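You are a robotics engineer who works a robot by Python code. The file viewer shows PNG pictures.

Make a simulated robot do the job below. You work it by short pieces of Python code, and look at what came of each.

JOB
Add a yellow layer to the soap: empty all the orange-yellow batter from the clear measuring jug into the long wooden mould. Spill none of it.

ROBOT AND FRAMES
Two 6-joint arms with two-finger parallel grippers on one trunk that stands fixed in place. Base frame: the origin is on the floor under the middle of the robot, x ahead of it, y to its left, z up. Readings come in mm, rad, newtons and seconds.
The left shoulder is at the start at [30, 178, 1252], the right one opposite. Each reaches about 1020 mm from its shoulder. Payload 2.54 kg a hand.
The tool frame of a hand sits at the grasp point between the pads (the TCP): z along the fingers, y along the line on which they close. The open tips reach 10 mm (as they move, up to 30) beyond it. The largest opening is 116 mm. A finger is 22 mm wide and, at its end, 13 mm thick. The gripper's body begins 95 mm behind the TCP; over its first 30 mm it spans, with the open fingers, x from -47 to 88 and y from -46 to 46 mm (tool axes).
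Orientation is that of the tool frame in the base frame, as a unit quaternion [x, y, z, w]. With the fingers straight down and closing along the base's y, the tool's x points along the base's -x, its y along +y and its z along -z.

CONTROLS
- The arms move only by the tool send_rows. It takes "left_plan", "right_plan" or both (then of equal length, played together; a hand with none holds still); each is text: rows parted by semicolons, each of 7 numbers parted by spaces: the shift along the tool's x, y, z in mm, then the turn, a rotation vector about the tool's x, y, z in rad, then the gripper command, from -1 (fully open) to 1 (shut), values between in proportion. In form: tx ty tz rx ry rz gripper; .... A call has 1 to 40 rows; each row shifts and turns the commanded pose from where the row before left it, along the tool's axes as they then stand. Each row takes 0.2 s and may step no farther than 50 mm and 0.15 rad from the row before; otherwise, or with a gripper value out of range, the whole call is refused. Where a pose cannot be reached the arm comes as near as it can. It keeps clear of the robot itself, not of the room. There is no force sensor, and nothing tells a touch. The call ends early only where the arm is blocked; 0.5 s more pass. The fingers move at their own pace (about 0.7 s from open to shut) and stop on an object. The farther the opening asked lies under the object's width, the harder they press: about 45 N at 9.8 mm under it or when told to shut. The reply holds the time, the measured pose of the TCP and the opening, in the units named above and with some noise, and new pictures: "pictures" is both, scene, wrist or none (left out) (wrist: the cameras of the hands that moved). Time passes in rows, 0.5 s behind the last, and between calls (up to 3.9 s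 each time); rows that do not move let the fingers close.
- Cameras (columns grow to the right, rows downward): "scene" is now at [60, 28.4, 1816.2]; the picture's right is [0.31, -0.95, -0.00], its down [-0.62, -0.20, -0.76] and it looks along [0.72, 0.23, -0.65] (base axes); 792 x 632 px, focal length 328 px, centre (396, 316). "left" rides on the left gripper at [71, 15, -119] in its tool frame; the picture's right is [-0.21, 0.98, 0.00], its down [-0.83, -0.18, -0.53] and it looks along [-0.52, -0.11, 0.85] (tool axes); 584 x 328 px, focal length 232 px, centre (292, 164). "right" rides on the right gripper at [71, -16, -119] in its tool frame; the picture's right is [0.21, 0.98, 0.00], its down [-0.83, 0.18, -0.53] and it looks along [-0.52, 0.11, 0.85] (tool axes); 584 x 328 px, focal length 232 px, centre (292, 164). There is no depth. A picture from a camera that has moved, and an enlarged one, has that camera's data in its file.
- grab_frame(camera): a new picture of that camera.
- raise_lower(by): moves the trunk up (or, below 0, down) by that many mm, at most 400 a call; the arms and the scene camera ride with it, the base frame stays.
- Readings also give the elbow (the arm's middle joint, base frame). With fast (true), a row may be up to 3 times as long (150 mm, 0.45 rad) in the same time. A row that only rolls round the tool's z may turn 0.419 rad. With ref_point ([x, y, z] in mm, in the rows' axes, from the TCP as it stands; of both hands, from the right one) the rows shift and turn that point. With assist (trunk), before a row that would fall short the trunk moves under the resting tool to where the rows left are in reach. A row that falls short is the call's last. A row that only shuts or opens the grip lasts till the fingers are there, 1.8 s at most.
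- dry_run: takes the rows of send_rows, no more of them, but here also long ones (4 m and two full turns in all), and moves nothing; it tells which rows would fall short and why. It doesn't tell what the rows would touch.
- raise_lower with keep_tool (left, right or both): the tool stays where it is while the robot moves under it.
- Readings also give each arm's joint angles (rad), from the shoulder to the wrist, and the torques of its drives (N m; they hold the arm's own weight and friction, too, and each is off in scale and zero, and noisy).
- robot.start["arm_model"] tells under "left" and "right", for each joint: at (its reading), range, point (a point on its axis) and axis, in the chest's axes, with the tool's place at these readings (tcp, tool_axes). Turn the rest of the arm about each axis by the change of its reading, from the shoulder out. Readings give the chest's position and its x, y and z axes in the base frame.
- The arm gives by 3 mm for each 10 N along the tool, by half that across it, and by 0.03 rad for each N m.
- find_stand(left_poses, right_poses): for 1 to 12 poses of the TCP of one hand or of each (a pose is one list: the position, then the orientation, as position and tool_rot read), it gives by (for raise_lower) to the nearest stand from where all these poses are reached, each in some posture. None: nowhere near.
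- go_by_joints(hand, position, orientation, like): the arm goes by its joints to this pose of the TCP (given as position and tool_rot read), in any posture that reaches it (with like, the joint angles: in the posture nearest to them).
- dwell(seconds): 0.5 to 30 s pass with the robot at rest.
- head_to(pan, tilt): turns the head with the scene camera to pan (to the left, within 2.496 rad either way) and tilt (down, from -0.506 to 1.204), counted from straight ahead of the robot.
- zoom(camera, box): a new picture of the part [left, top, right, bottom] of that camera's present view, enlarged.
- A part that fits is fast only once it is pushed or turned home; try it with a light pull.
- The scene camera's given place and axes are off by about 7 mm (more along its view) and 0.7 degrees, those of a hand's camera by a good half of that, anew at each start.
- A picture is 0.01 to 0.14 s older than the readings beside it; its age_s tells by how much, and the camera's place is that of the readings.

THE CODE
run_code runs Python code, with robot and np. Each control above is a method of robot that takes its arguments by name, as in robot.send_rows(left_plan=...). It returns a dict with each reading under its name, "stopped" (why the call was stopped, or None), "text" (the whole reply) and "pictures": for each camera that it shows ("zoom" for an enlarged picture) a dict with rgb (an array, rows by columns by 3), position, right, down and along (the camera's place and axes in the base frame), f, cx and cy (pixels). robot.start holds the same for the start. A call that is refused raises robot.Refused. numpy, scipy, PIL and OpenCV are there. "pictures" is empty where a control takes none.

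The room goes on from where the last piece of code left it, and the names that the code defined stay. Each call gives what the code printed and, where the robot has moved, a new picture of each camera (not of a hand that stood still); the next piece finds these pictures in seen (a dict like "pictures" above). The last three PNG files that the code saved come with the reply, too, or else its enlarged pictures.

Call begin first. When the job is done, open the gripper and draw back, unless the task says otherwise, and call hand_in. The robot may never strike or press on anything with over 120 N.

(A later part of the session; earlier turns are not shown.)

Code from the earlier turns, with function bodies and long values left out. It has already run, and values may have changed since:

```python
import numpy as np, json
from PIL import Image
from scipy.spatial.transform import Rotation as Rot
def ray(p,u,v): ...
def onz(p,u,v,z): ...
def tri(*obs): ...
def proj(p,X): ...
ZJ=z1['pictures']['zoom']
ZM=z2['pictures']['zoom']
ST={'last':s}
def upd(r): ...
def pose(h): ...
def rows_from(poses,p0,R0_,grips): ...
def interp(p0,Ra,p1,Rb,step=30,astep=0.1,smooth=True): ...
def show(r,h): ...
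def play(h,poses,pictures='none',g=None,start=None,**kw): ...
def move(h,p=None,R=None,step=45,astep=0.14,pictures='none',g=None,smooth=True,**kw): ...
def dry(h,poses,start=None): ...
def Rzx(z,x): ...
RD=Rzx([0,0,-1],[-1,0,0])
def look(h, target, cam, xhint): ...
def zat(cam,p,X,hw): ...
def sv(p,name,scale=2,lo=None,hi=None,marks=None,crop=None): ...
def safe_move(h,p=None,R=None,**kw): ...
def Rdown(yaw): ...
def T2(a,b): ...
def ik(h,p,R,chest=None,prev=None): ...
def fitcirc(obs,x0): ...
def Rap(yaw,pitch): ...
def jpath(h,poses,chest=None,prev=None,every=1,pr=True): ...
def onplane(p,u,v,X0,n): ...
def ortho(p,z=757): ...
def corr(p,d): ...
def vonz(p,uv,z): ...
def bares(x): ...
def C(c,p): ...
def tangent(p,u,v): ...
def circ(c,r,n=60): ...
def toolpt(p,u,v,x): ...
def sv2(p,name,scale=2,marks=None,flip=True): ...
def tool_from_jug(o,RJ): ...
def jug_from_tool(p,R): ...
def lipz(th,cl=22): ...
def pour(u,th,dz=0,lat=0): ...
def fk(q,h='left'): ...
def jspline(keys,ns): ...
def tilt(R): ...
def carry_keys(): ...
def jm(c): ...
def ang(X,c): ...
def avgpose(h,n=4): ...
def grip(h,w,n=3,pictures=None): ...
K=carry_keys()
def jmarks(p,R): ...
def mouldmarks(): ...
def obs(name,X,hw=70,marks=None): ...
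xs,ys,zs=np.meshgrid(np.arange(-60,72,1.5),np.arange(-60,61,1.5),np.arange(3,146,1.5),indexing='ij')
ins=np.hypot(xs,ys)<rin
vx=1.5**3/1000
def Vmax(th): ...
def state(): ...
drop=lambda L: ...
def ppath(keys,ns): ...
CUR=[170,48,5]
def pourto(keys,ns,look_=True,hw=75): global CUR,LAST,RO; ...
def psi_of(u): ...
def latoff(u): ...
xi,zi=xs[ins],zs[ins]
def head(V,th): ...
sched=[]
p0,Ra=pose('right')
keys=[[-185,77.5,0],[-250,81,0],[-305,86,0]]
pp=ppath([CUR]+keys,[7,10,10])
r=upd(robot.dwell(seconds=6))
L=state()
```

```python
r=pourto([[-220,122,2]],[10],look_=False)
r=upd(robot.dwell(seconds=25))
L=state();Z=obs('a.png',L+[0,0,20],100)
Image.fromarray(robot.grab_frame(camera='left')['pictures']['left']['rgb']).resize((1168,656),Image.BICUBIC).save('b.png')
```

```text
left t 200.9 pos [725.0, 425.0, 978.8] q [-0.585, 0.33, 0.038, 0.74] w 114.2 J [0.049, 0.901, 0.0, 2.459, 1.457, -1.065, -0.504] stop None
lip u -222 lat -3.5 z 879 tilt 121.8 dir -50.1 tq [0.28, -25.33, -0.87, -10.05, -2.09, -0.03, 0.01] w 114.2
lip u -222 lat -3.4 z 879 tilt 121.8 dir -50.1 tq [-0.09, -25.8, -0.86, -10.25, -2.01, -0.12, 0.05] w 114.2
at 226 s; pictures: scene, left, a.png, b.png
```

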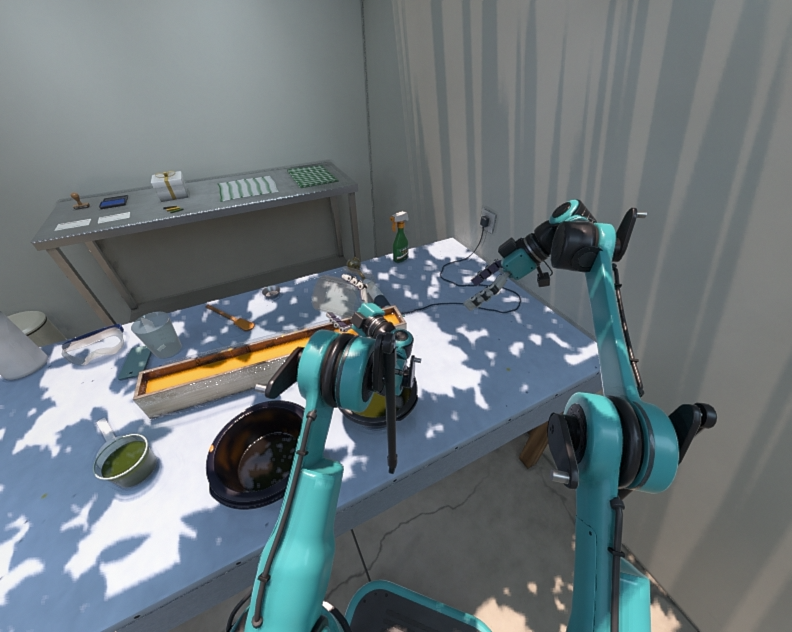

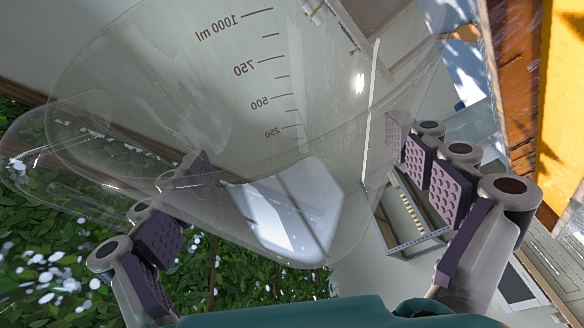

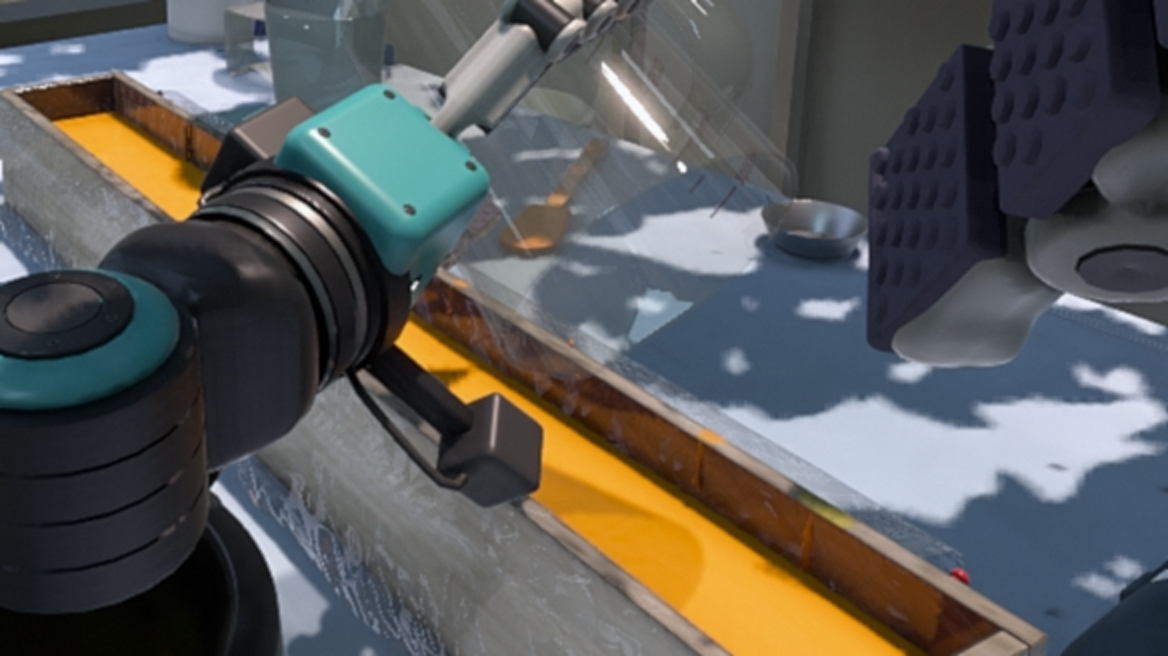

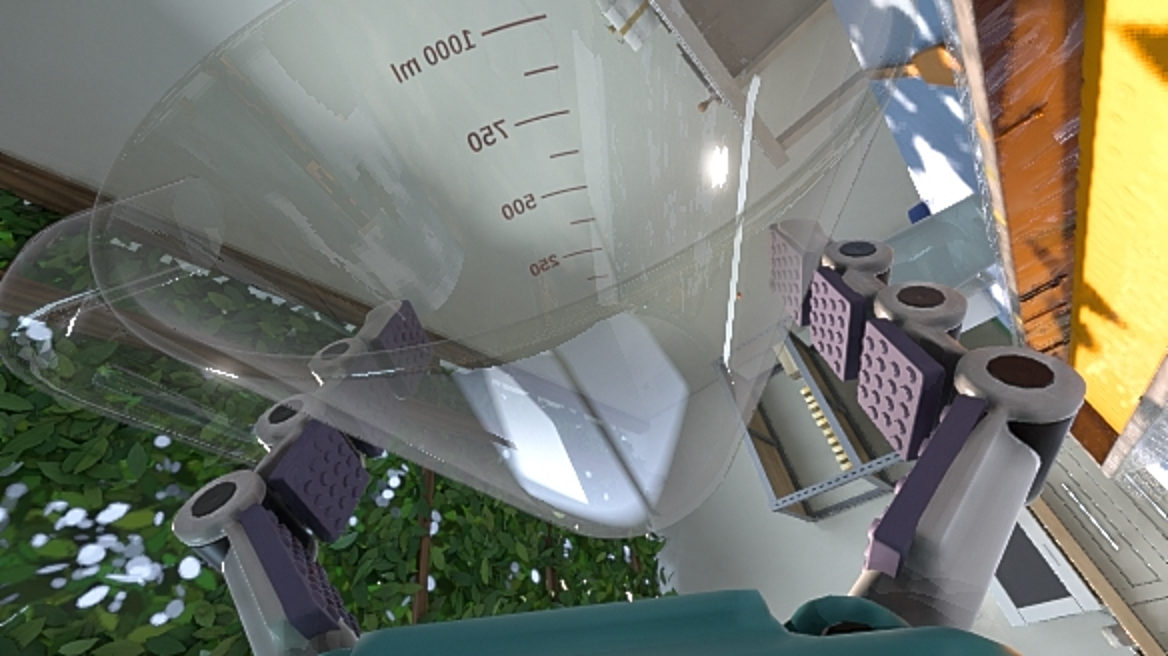

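```python
r=upd(robot.dwell(seconds=8))
r=pourto([[-180,85,10],[-100,32,60]],[14,20],look_=False)
p,R=look('right',[790,-10,850],[560,-330,1020],[0,0,1])
r=safe_move('right',p,R,pictures='both')
Z=robot.zoom(camera='scene',box=[270,260,450,400])
```

```text
left t 241.1 pos [602.3, 567.4, 1009.5] q [0.832, 0.084, 0.414, -0.359] w 114.2 J [0.497, 0.36, 0.0, 2.281, 2.513, -0.511, 0.084] stop None
lip u -101 lat -5.0 z 1042 tilt 32.1 dir -49.4 tq [0.27, -18.82, -0.91, -12.69, -0.58, 1.5, 0.0] w 114.2
right t 244.9 pos [635.6, -226.7, 962.5] q [-0.344, 0.89, 0.164, 0.25] w 115.8 J [0.3, 0.449, 0.0, 2.026, 0.583, 1.389, -1.094] stop None
at 245 s; pictures: scene, right, left, 188_zoom.png
```

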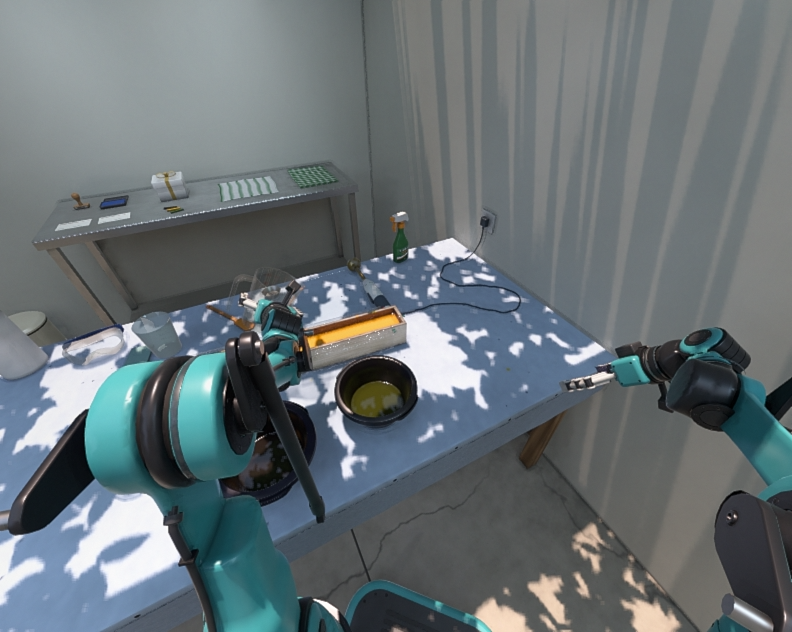

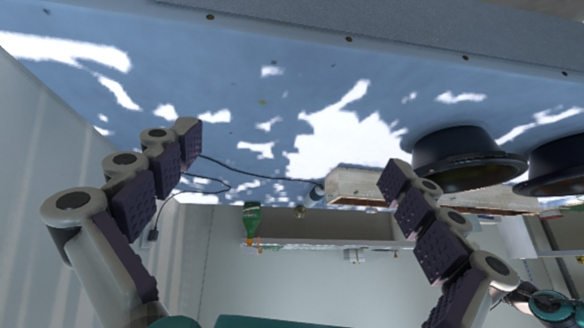

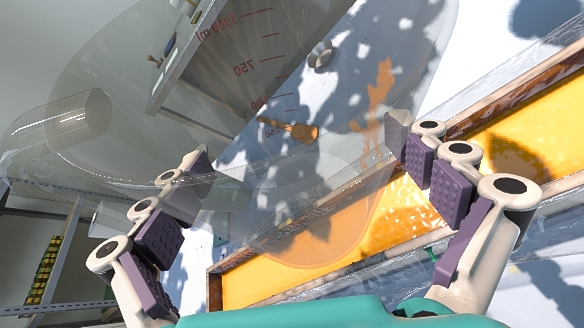

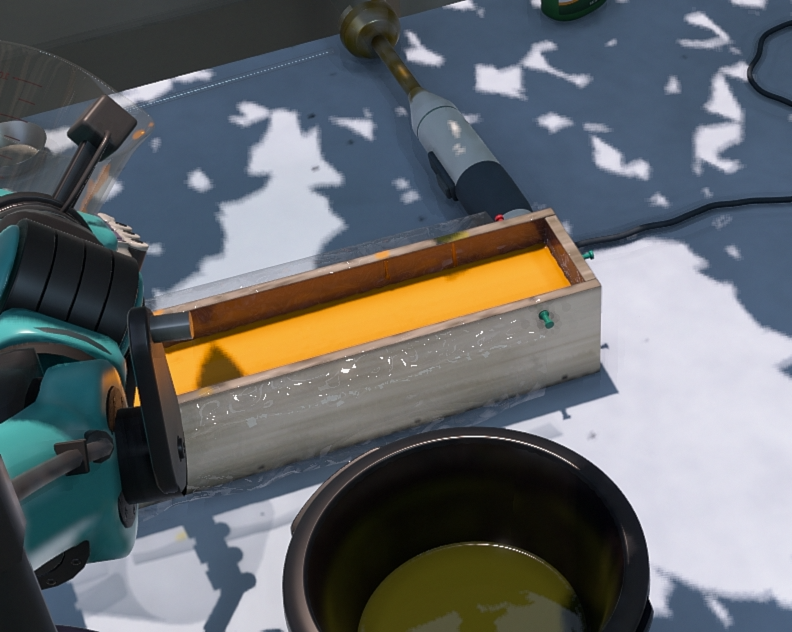

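```python
r=upd(robot.dwell(seconds=12))
Z=robot.zoom(camera='left',box=[200,30,480,290])['pictures']['zoom']
o,RJ=jug_from_tool(*pose('left'))
Z=zat('right',C('right',seen['right']),o+[0,0,40],50);sv2(Z,'a.png',2)
Z=robot.zoom(camera='left',box=[180,30,520,290])['pictures']['zoom'];sv(Z,'b.png',2)
```

```text
at 257 s; pictures: scene, a.png, b.png
```

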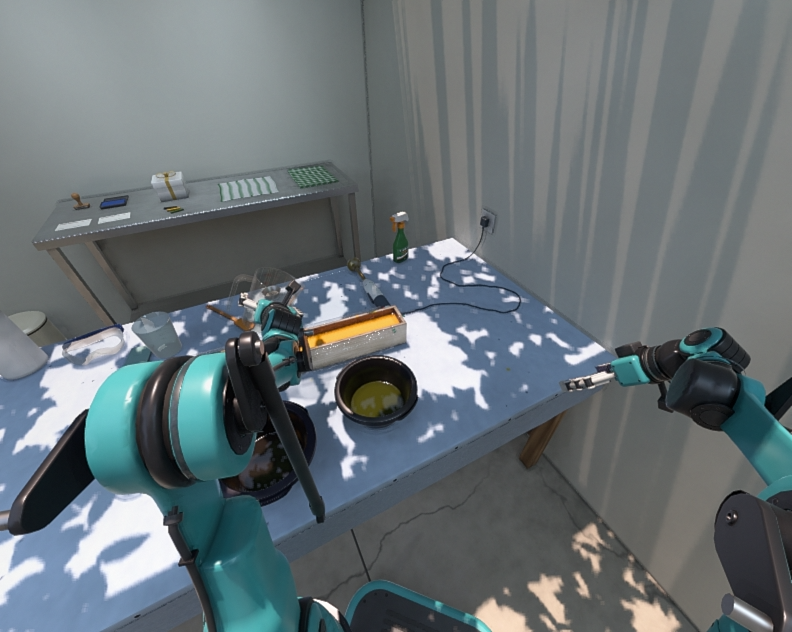

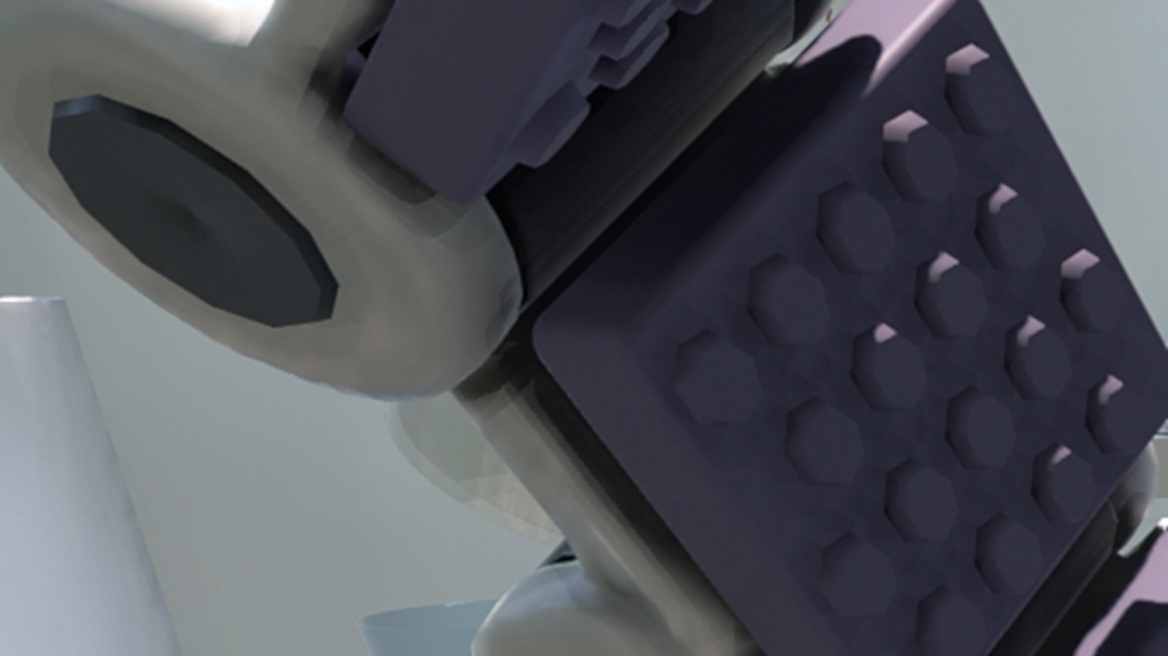

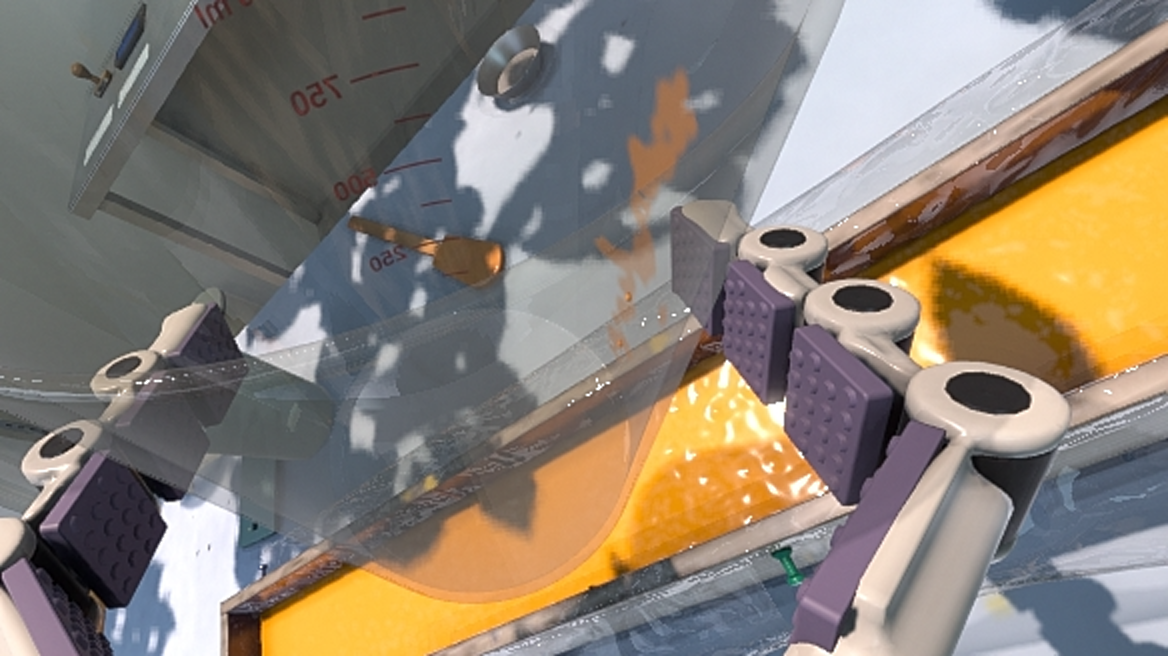

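```python
JP=np.array([833,-40,759.]);RJP=Rot.from_euler('z',-128,degrees=True)
pP,RP=tool_from_jug(JP,RJP);print(pP,pP-RP.apply([0,0,245.5]))
q_l=ik('left',pP+[0,0,150],RP,prev=np.array([0,1,0,2,1,0.7,2]));print(q_l)
q_now=ik('left',*pose('left'),prev=K[3])
Qb=jspline([q_now,K[2],K[1],q_l],[14,12,14]);PB=[fk(q) for q in Qb]
print(max(np.linalg.norm(a[0]-b[0]) for a,b in zip(PB,PB[1:])),min(jug_from_tool(*x)[0][2] for x in PB))
t=dry('left',PB);print(t)
if 'every row is in reach' in t:
    r=play('left',PB)
    r=safe_move('left',pP+[0,0,20],RP,step=25,pictures='both')
    RO=C('right',robot.grab_frame(camera='right')['pictures']['right'])
    Z=obs('a.png',JP+[-30,30,60],110,jmarks(*pose('left')))
    print(pose('left')[0]-pP,ST['last']['left_joint torques'])
```

```text
[832.342 -43.211 823.3  ] [674.96  119.076 919.031]
[-0.091  0.841  0.     2.085  0.995  0.798  1.995]
29.15836220636817 909.0000000000001
every row is in reach
left t 266.1 pos [832.4, -42.1, 975.9] q [0.766, -0.326, 0.511, 0.214] w 114.2 J [-0.091, 0.822, 0.0, 2.08, 1.004, 0.794, 1.983] stop None
left t 268.6 pos [831.4, -43.7, 842.9] q [0.769, -0.327, 0.506, 0.215] w 114.2 J [-0.094, 1.052, 0.0, 2.328, 0.993, 0.796, 1.997] stop None
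[-0.942 -0.489 19.6  ] [-0.38, -28.53, -0.82, -11.92, 1.4, -0.7, 0.08]
at 269 s; pictures: scene, left, a.png
```

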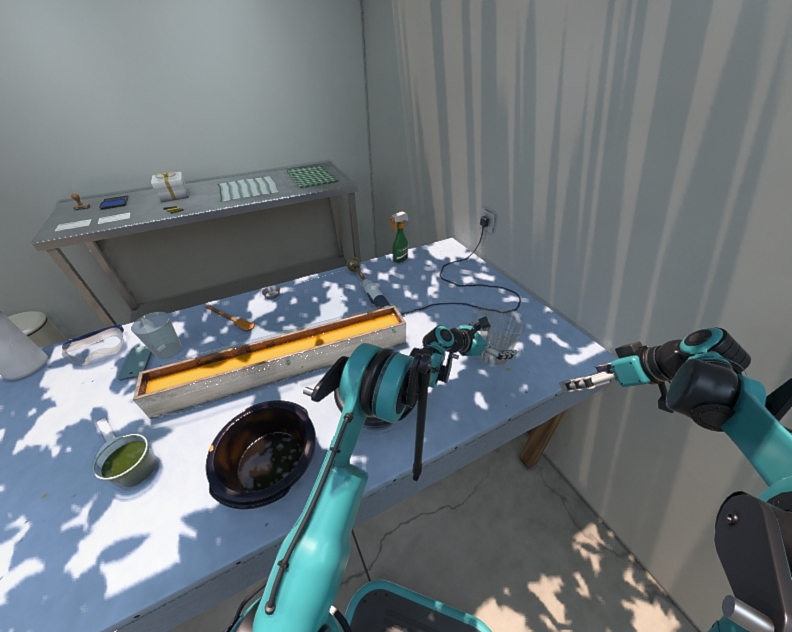

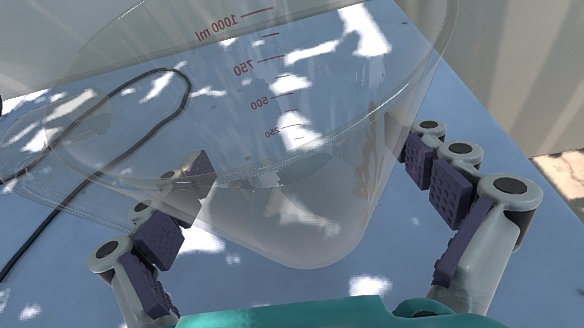

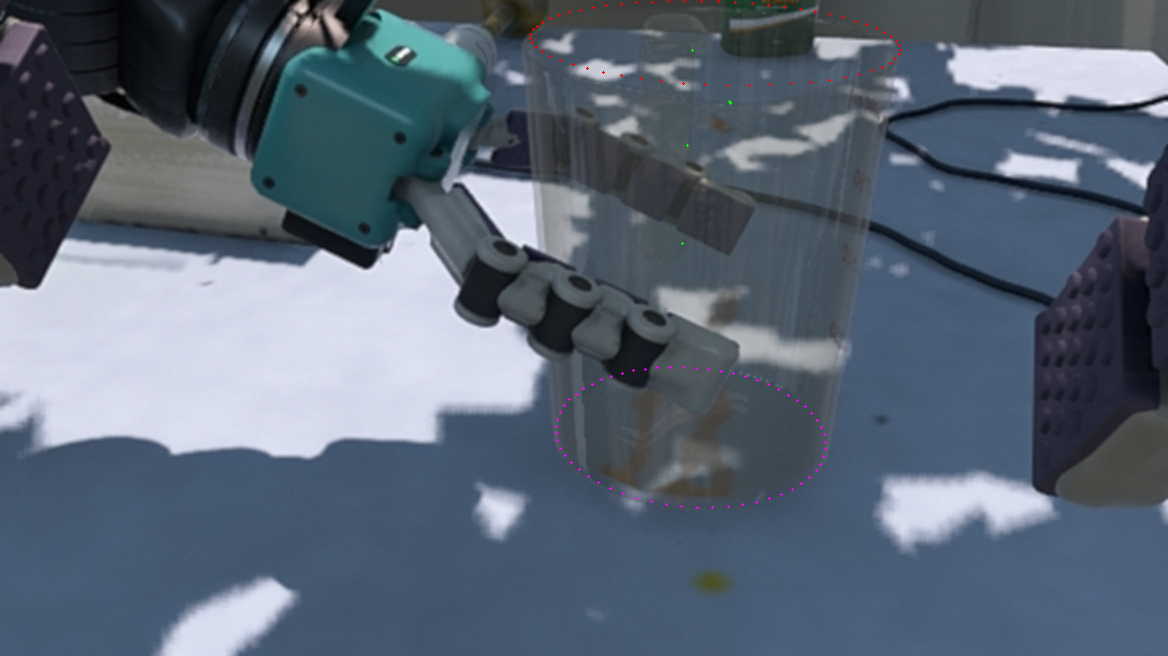

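```python
p0,Ra=avgpose('left',2)
r=play('left',interp(p0,Ra,pP+[0,0,-1.0],RP,4,0.05),start=(p0,Ra))
p0,Ra=avgpose('left',2);print(p0-pP,ST['last']['left_joint torques'])
r=grip('left',116,4,pictures='both')
Z=obs('a.png',JP+[-30,30,60],110,jmarks(pP,RP))
print(pose('left')[0]-pP,ST['last']['left_joint torques'])
Image.fromarray(robot.grab_frame(camera='left')['pictures']['left']['rgb']).save('b.png')
```

```text
left t 272.2 pos [832.4, -43.6, 825.4] q [0.767, -0.325, 0.509, 0.216] w 114.2 J [-0.093, 1.098, 0.0, 2.358, 1.0, 0.798, 1.993] stop None
[ 0.058 -0.489  1.9  ] [1.77, -27.13, -0.87, -9.94, 0.44, -0.5, 0.16]
left t 274.5 pos [832.0, -43.6, 822.4] q [0.766, -0.324, 0.511, 0.218] w 116.0 J [-0.091, 1.103, 0.0, 2.363, 1.011, 0.796, 1.986] stop None
[-0.342 -0.389 -0.9  ] [0.14, -29.27, -0.85, -10.84, 1.33, -0.57, 0.01]
at 275 s; pictures: scene, left, a.png, b.png
```

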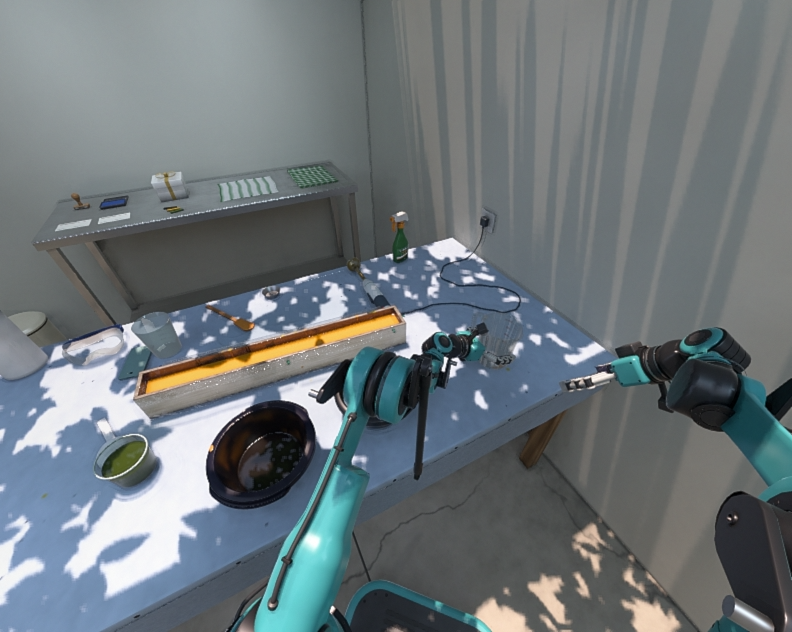

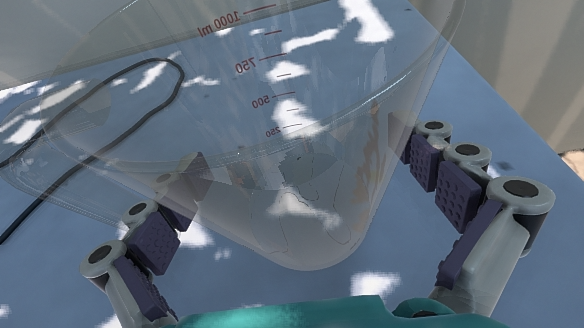

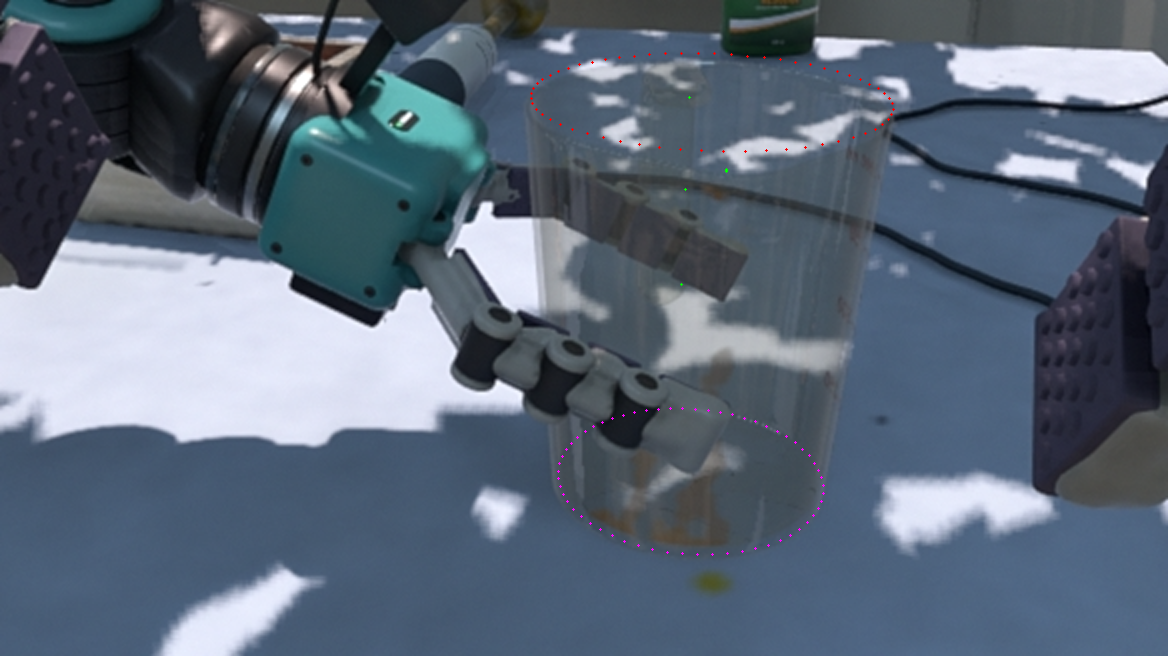

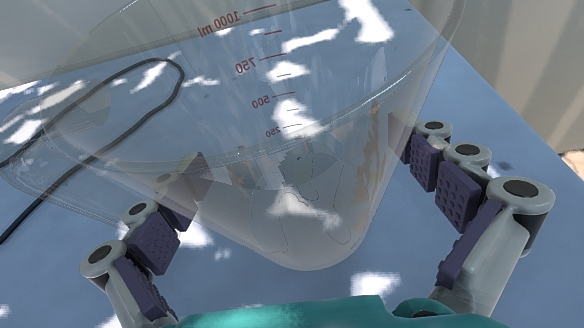

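```python
p0,Ra=avgpose('left',2);d=Ra.apply([0,0,1]);d[2]=0;d/=np.linalg.norm(d)
r=play('left',interp(p0,Ra,p0-d*22+[0,0,-1.5],Ra,3,0.05),start=(p0,Ra),pictures='both')
Z=obs('a.png',JP+[-30,30,60],110,jmarks(pP,RP))
```

```text
left t 278.1 pos [816.7, -28.5, 820.8] q [0.766, -0.324, 0.511, 0.218] w 116.0 J [-0.068, 1.072, 0.0, 2.414, 1.023, 0.815, 1.97] stop None
at 278 s; pictures: scene, left, a.png
```

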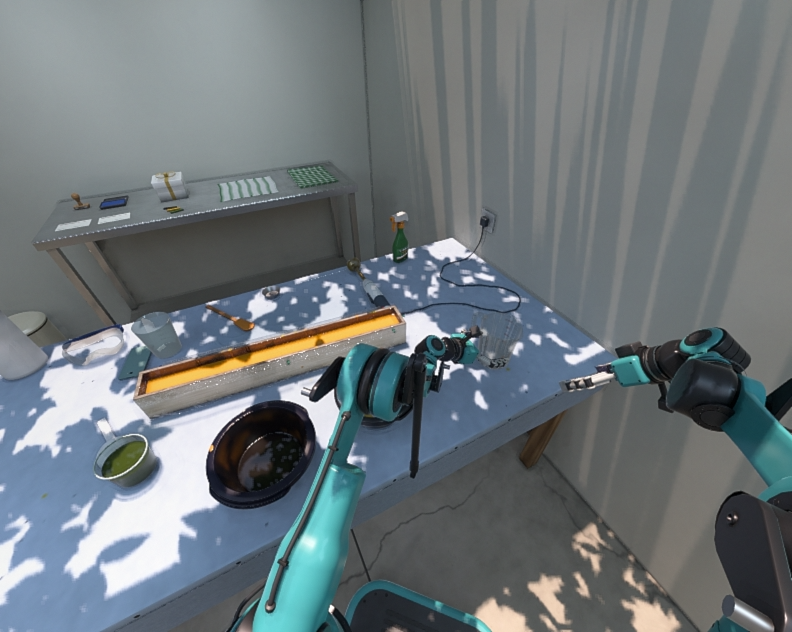

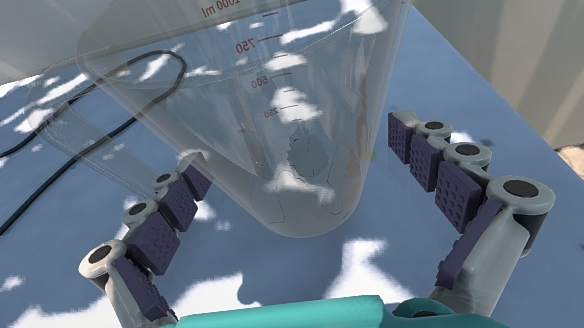

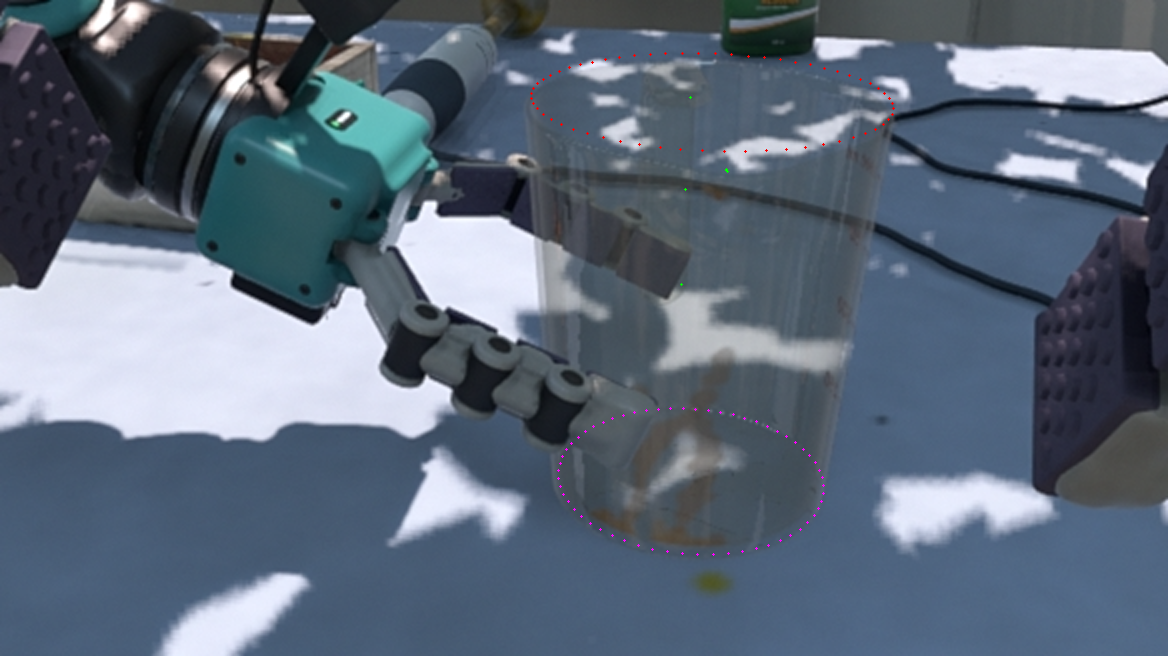

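```python
p0,Ra=pose('left')
r=safe_move('left',p0-Ra.apply([0,0,75]),Ra,step=15)
p0,Ra=pose('left')
r=safe_move('left',p0+[0,0,190],Ra,step=35)
r=upd(robot.raise_lower(by=200));print(r['left_position'],r['right_position'],r['stopped'])
r=safe_move('left',[520,250,1189.],Rap(-45,90))
r=safe_move('left',[560,470,1189],Rdown(45),pictures='both')
Lf=r['pictures']['left'];sv(Lf,'a.png',2)
```

```text
left t 280.3 pos [768.5, 21.8, 850.1] q [0.766, -0.324, 0.511, 0.218] w 116.0 J [0.012, 0.92, 0.0, 2.492, 1.056, 0.883, 1.916] stop None
left t 282.6 pos [769.3, 21.6, 1039.9] q [0.766, -0.324, 0.51, 0.218] w 116.0 J [0.01, 0.565, 0.0, 2.061, 1.052, 0.883, 1.92] stop None
[769.4, 21.0, 1238.9] [636.5, -226.6, 1162.4] None
left t 289.3 pos [519.3, 250.6, 1189.5] q [0.924, -0.383, 0.0, -0.003] w 116.0 J [0.145, 0.222, 0.0, 1.874, -0.003, 1.566, 2.211] stop None
left t 294.1 pos [558.2, 467.6, 1187.8] q [-0.386, 0.922, -0.004, 0.0] w 116.0 J [0.508, 0.527, 0.0, 1.752, 0.009, 1.571, 0.284] stop None
at 294 s; pictures: scene, right, left, a.png
```

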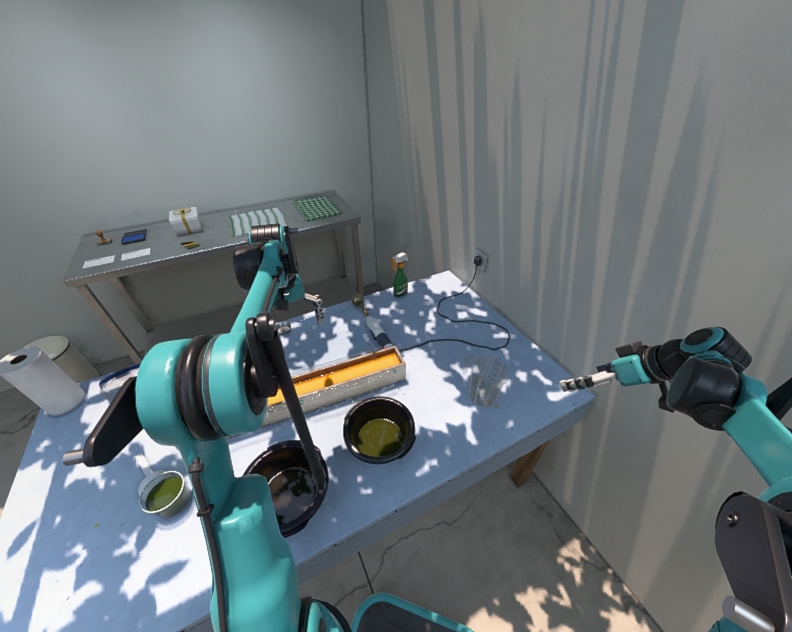

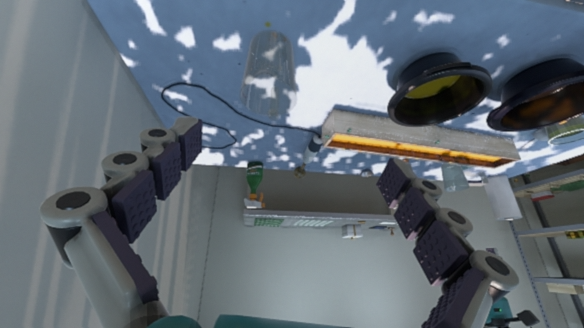

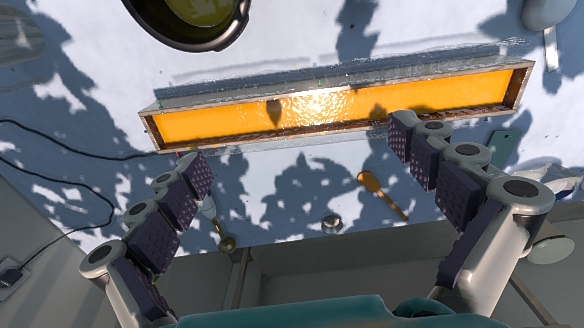

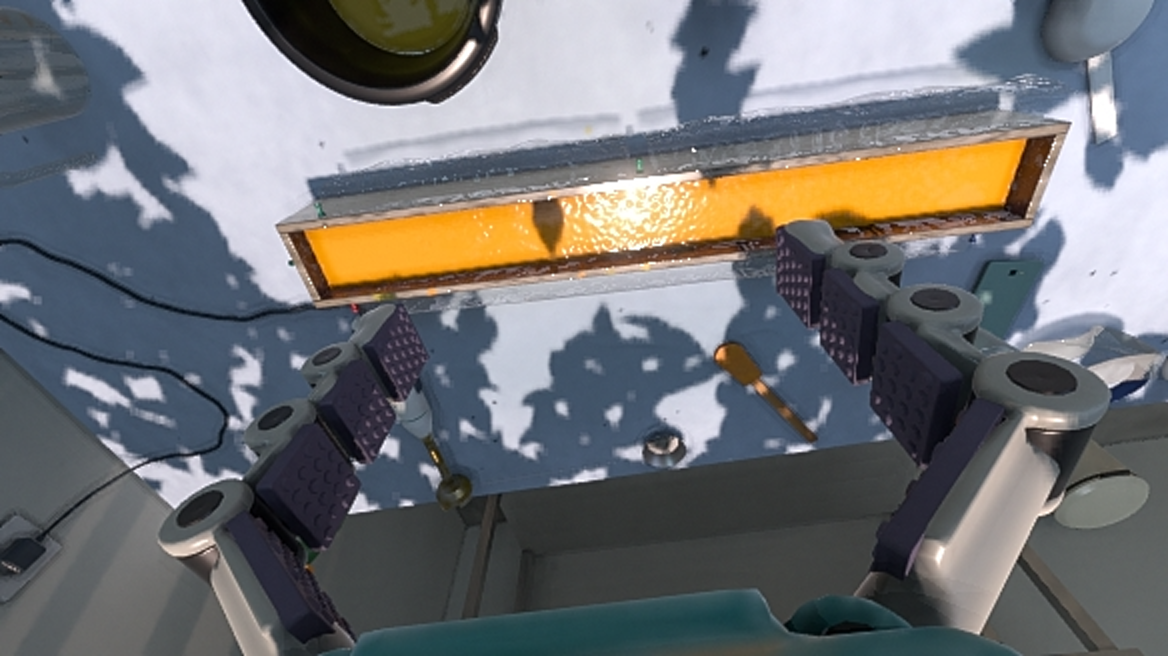

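```python
r=safe_move('left',[416,378,1189],RD)
r=safe_move('right',[371,-327,1189],RD)
r=upd(robot.raise_lower(by=60,keep_tool='both'));print(r['text'])
a=robot.zoom(camera='scene',box=[440,340,540,430]);b=robot.zoom(camera='scene',box=[230,320,440,490])
Image.fromarray(np.hstack([ZJ['rgb'],a['pictures']['zoom']['rgb']])).save('a.png')
Image.fromarray(np.hstack([ZM['rgb'],b['pictures']['zoom']['rgb']])).save('b.png')
```

```text
left t 296.3 pos [417.7, 380.7, 1190.4] q [0.002, 1.0, 0.001, -0.002] w 116.0 J [0.482, 0.073, 0.0, 1.901, -0.003, 1.571, -0.487] stop None
right t 299.0 pos [372.6, -326.6, 1191.5] q [-0.001, 1.0, -0.003, 0.0] w 115.8 J [0.412, -0.112, 0.0, 1.895, -0.002, 1.566, -0.414] stop None
t: 300.8
left_position: [417.9, 380.4, 1190.3]
left_tool_rot: [0.001, 1.0, 0.001, -0.003]
left_grip_width: 116.0
left_joint angles: [0.48, 0.15, 0.0, 2.091, -0.003, 1.574, -0.483]
left_joint torques: [-0.53, -14.12, -0.93, -11.7, 0.03, 0.04, 0.07]
left_elbow: [77.7, 199.4, 1601.5]
right_position: [372.9, -326.7, 1191.5]
right_tool_rot: [-0.001, 1.0, -0.003, 0.0]
right_grip_width: 115.8
right_joint angles: [0.412, -0.031, 0.0, 2.101, -0.003, 1.566, -0.414]
right_joint torques: [-0.87, -10.91, 0.03, -10.97, -0.12, -0.04, 0.03]
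right_elbow: [19.8, -172.9, 1602.7]
trunk travel left (down, up): [-300.0, 240.0]
chest position: [2.4, 0.1, 1248.0]
chest axes: [[1.0, 0.0, -0.0019], [0.0, 1.0, -0.0002], [0.0019, 0.0002, 1.0]]
head pan, tilt: [0.312, 0.703]
at 301 s; pictures: scene, right, left, a.png, b.png
```

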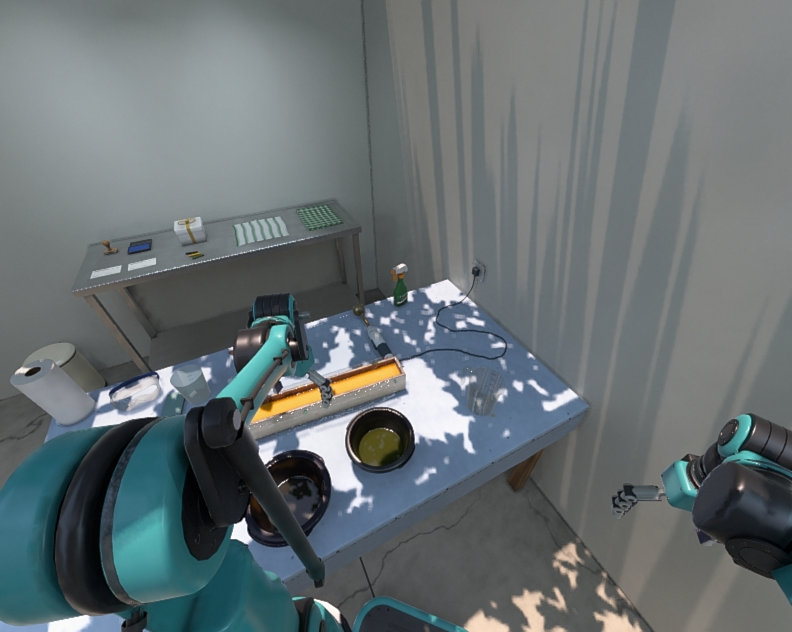

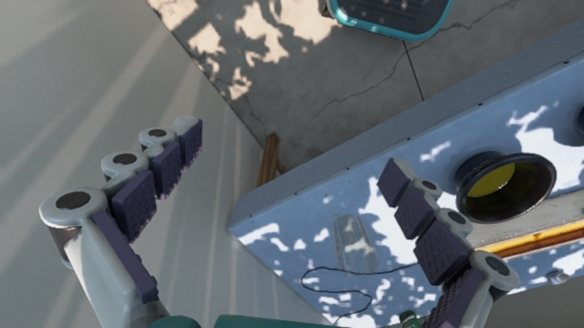

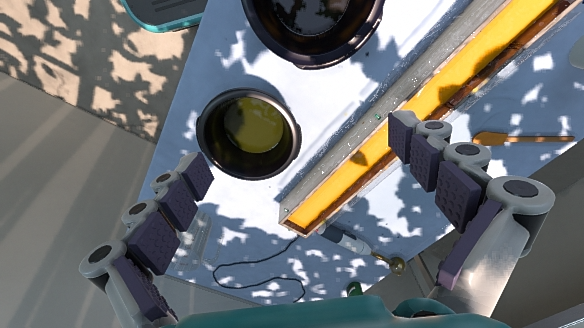

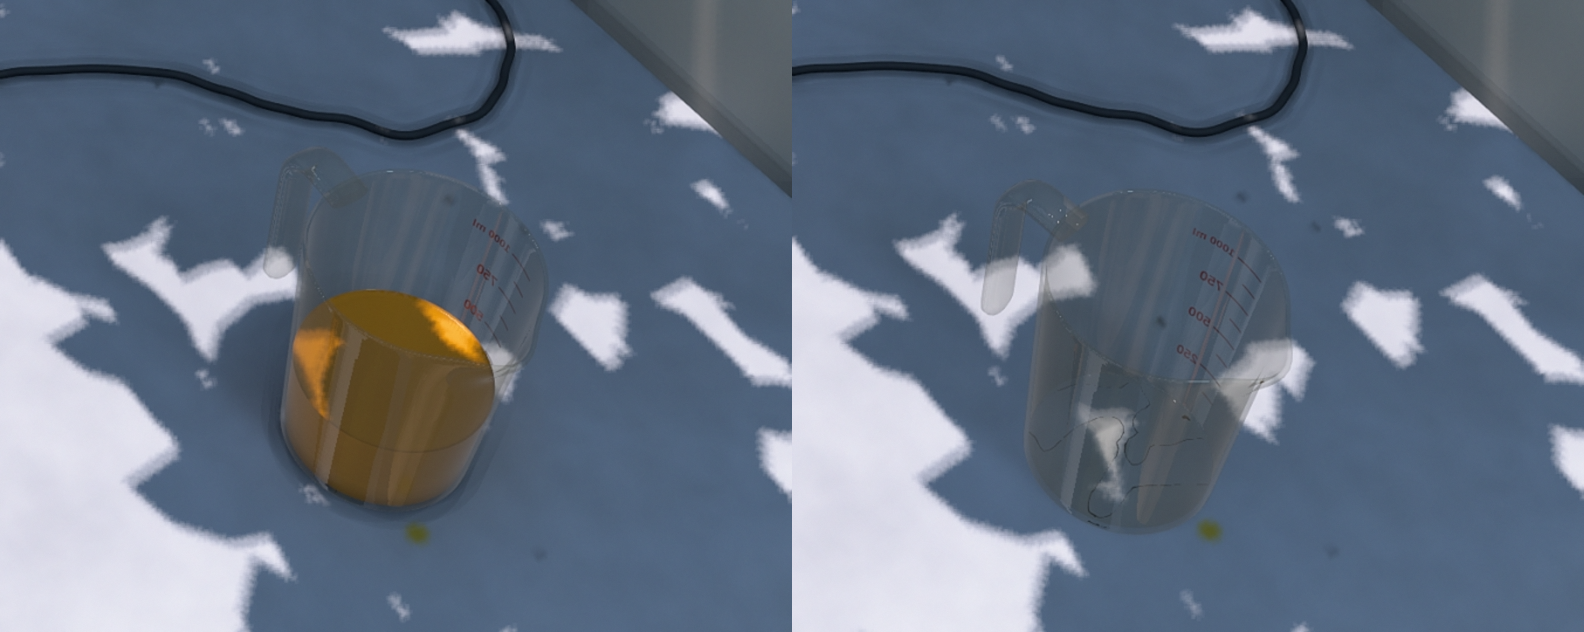

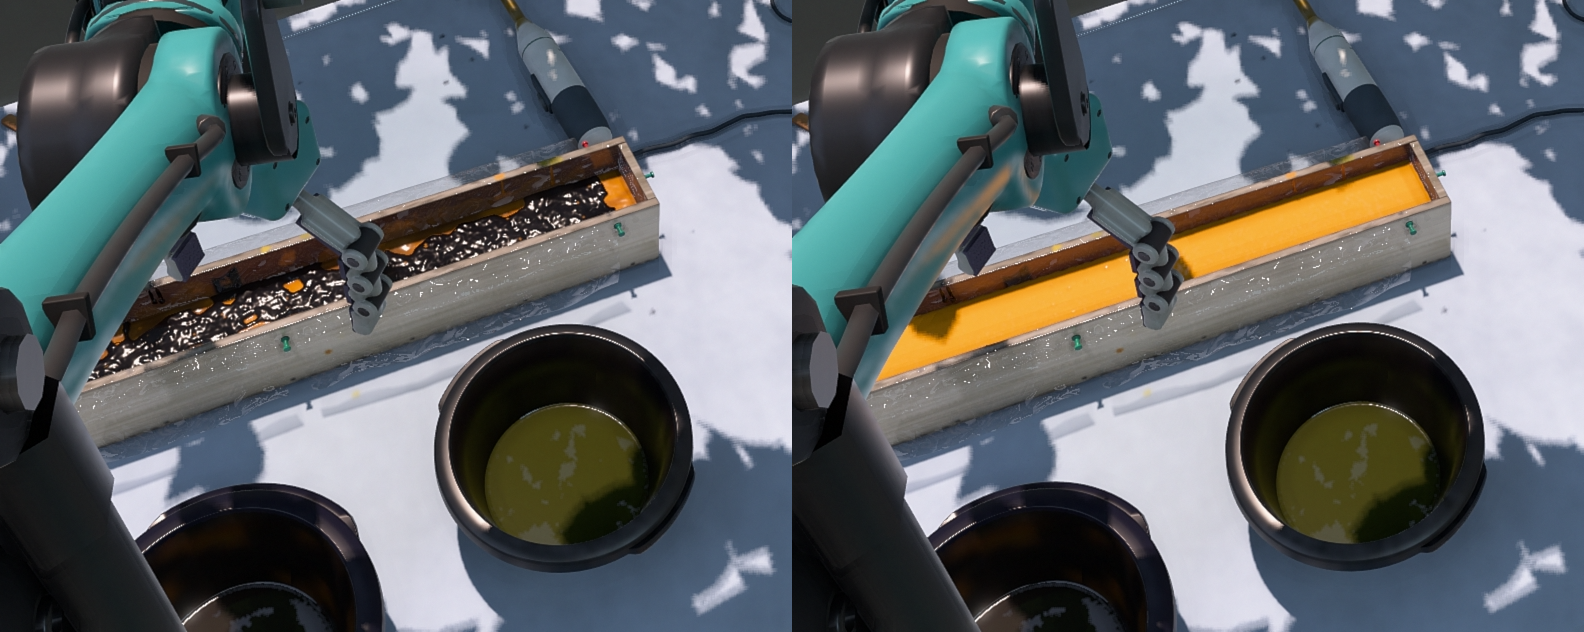

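Request:
hand_in()

```text
Handed in.
```

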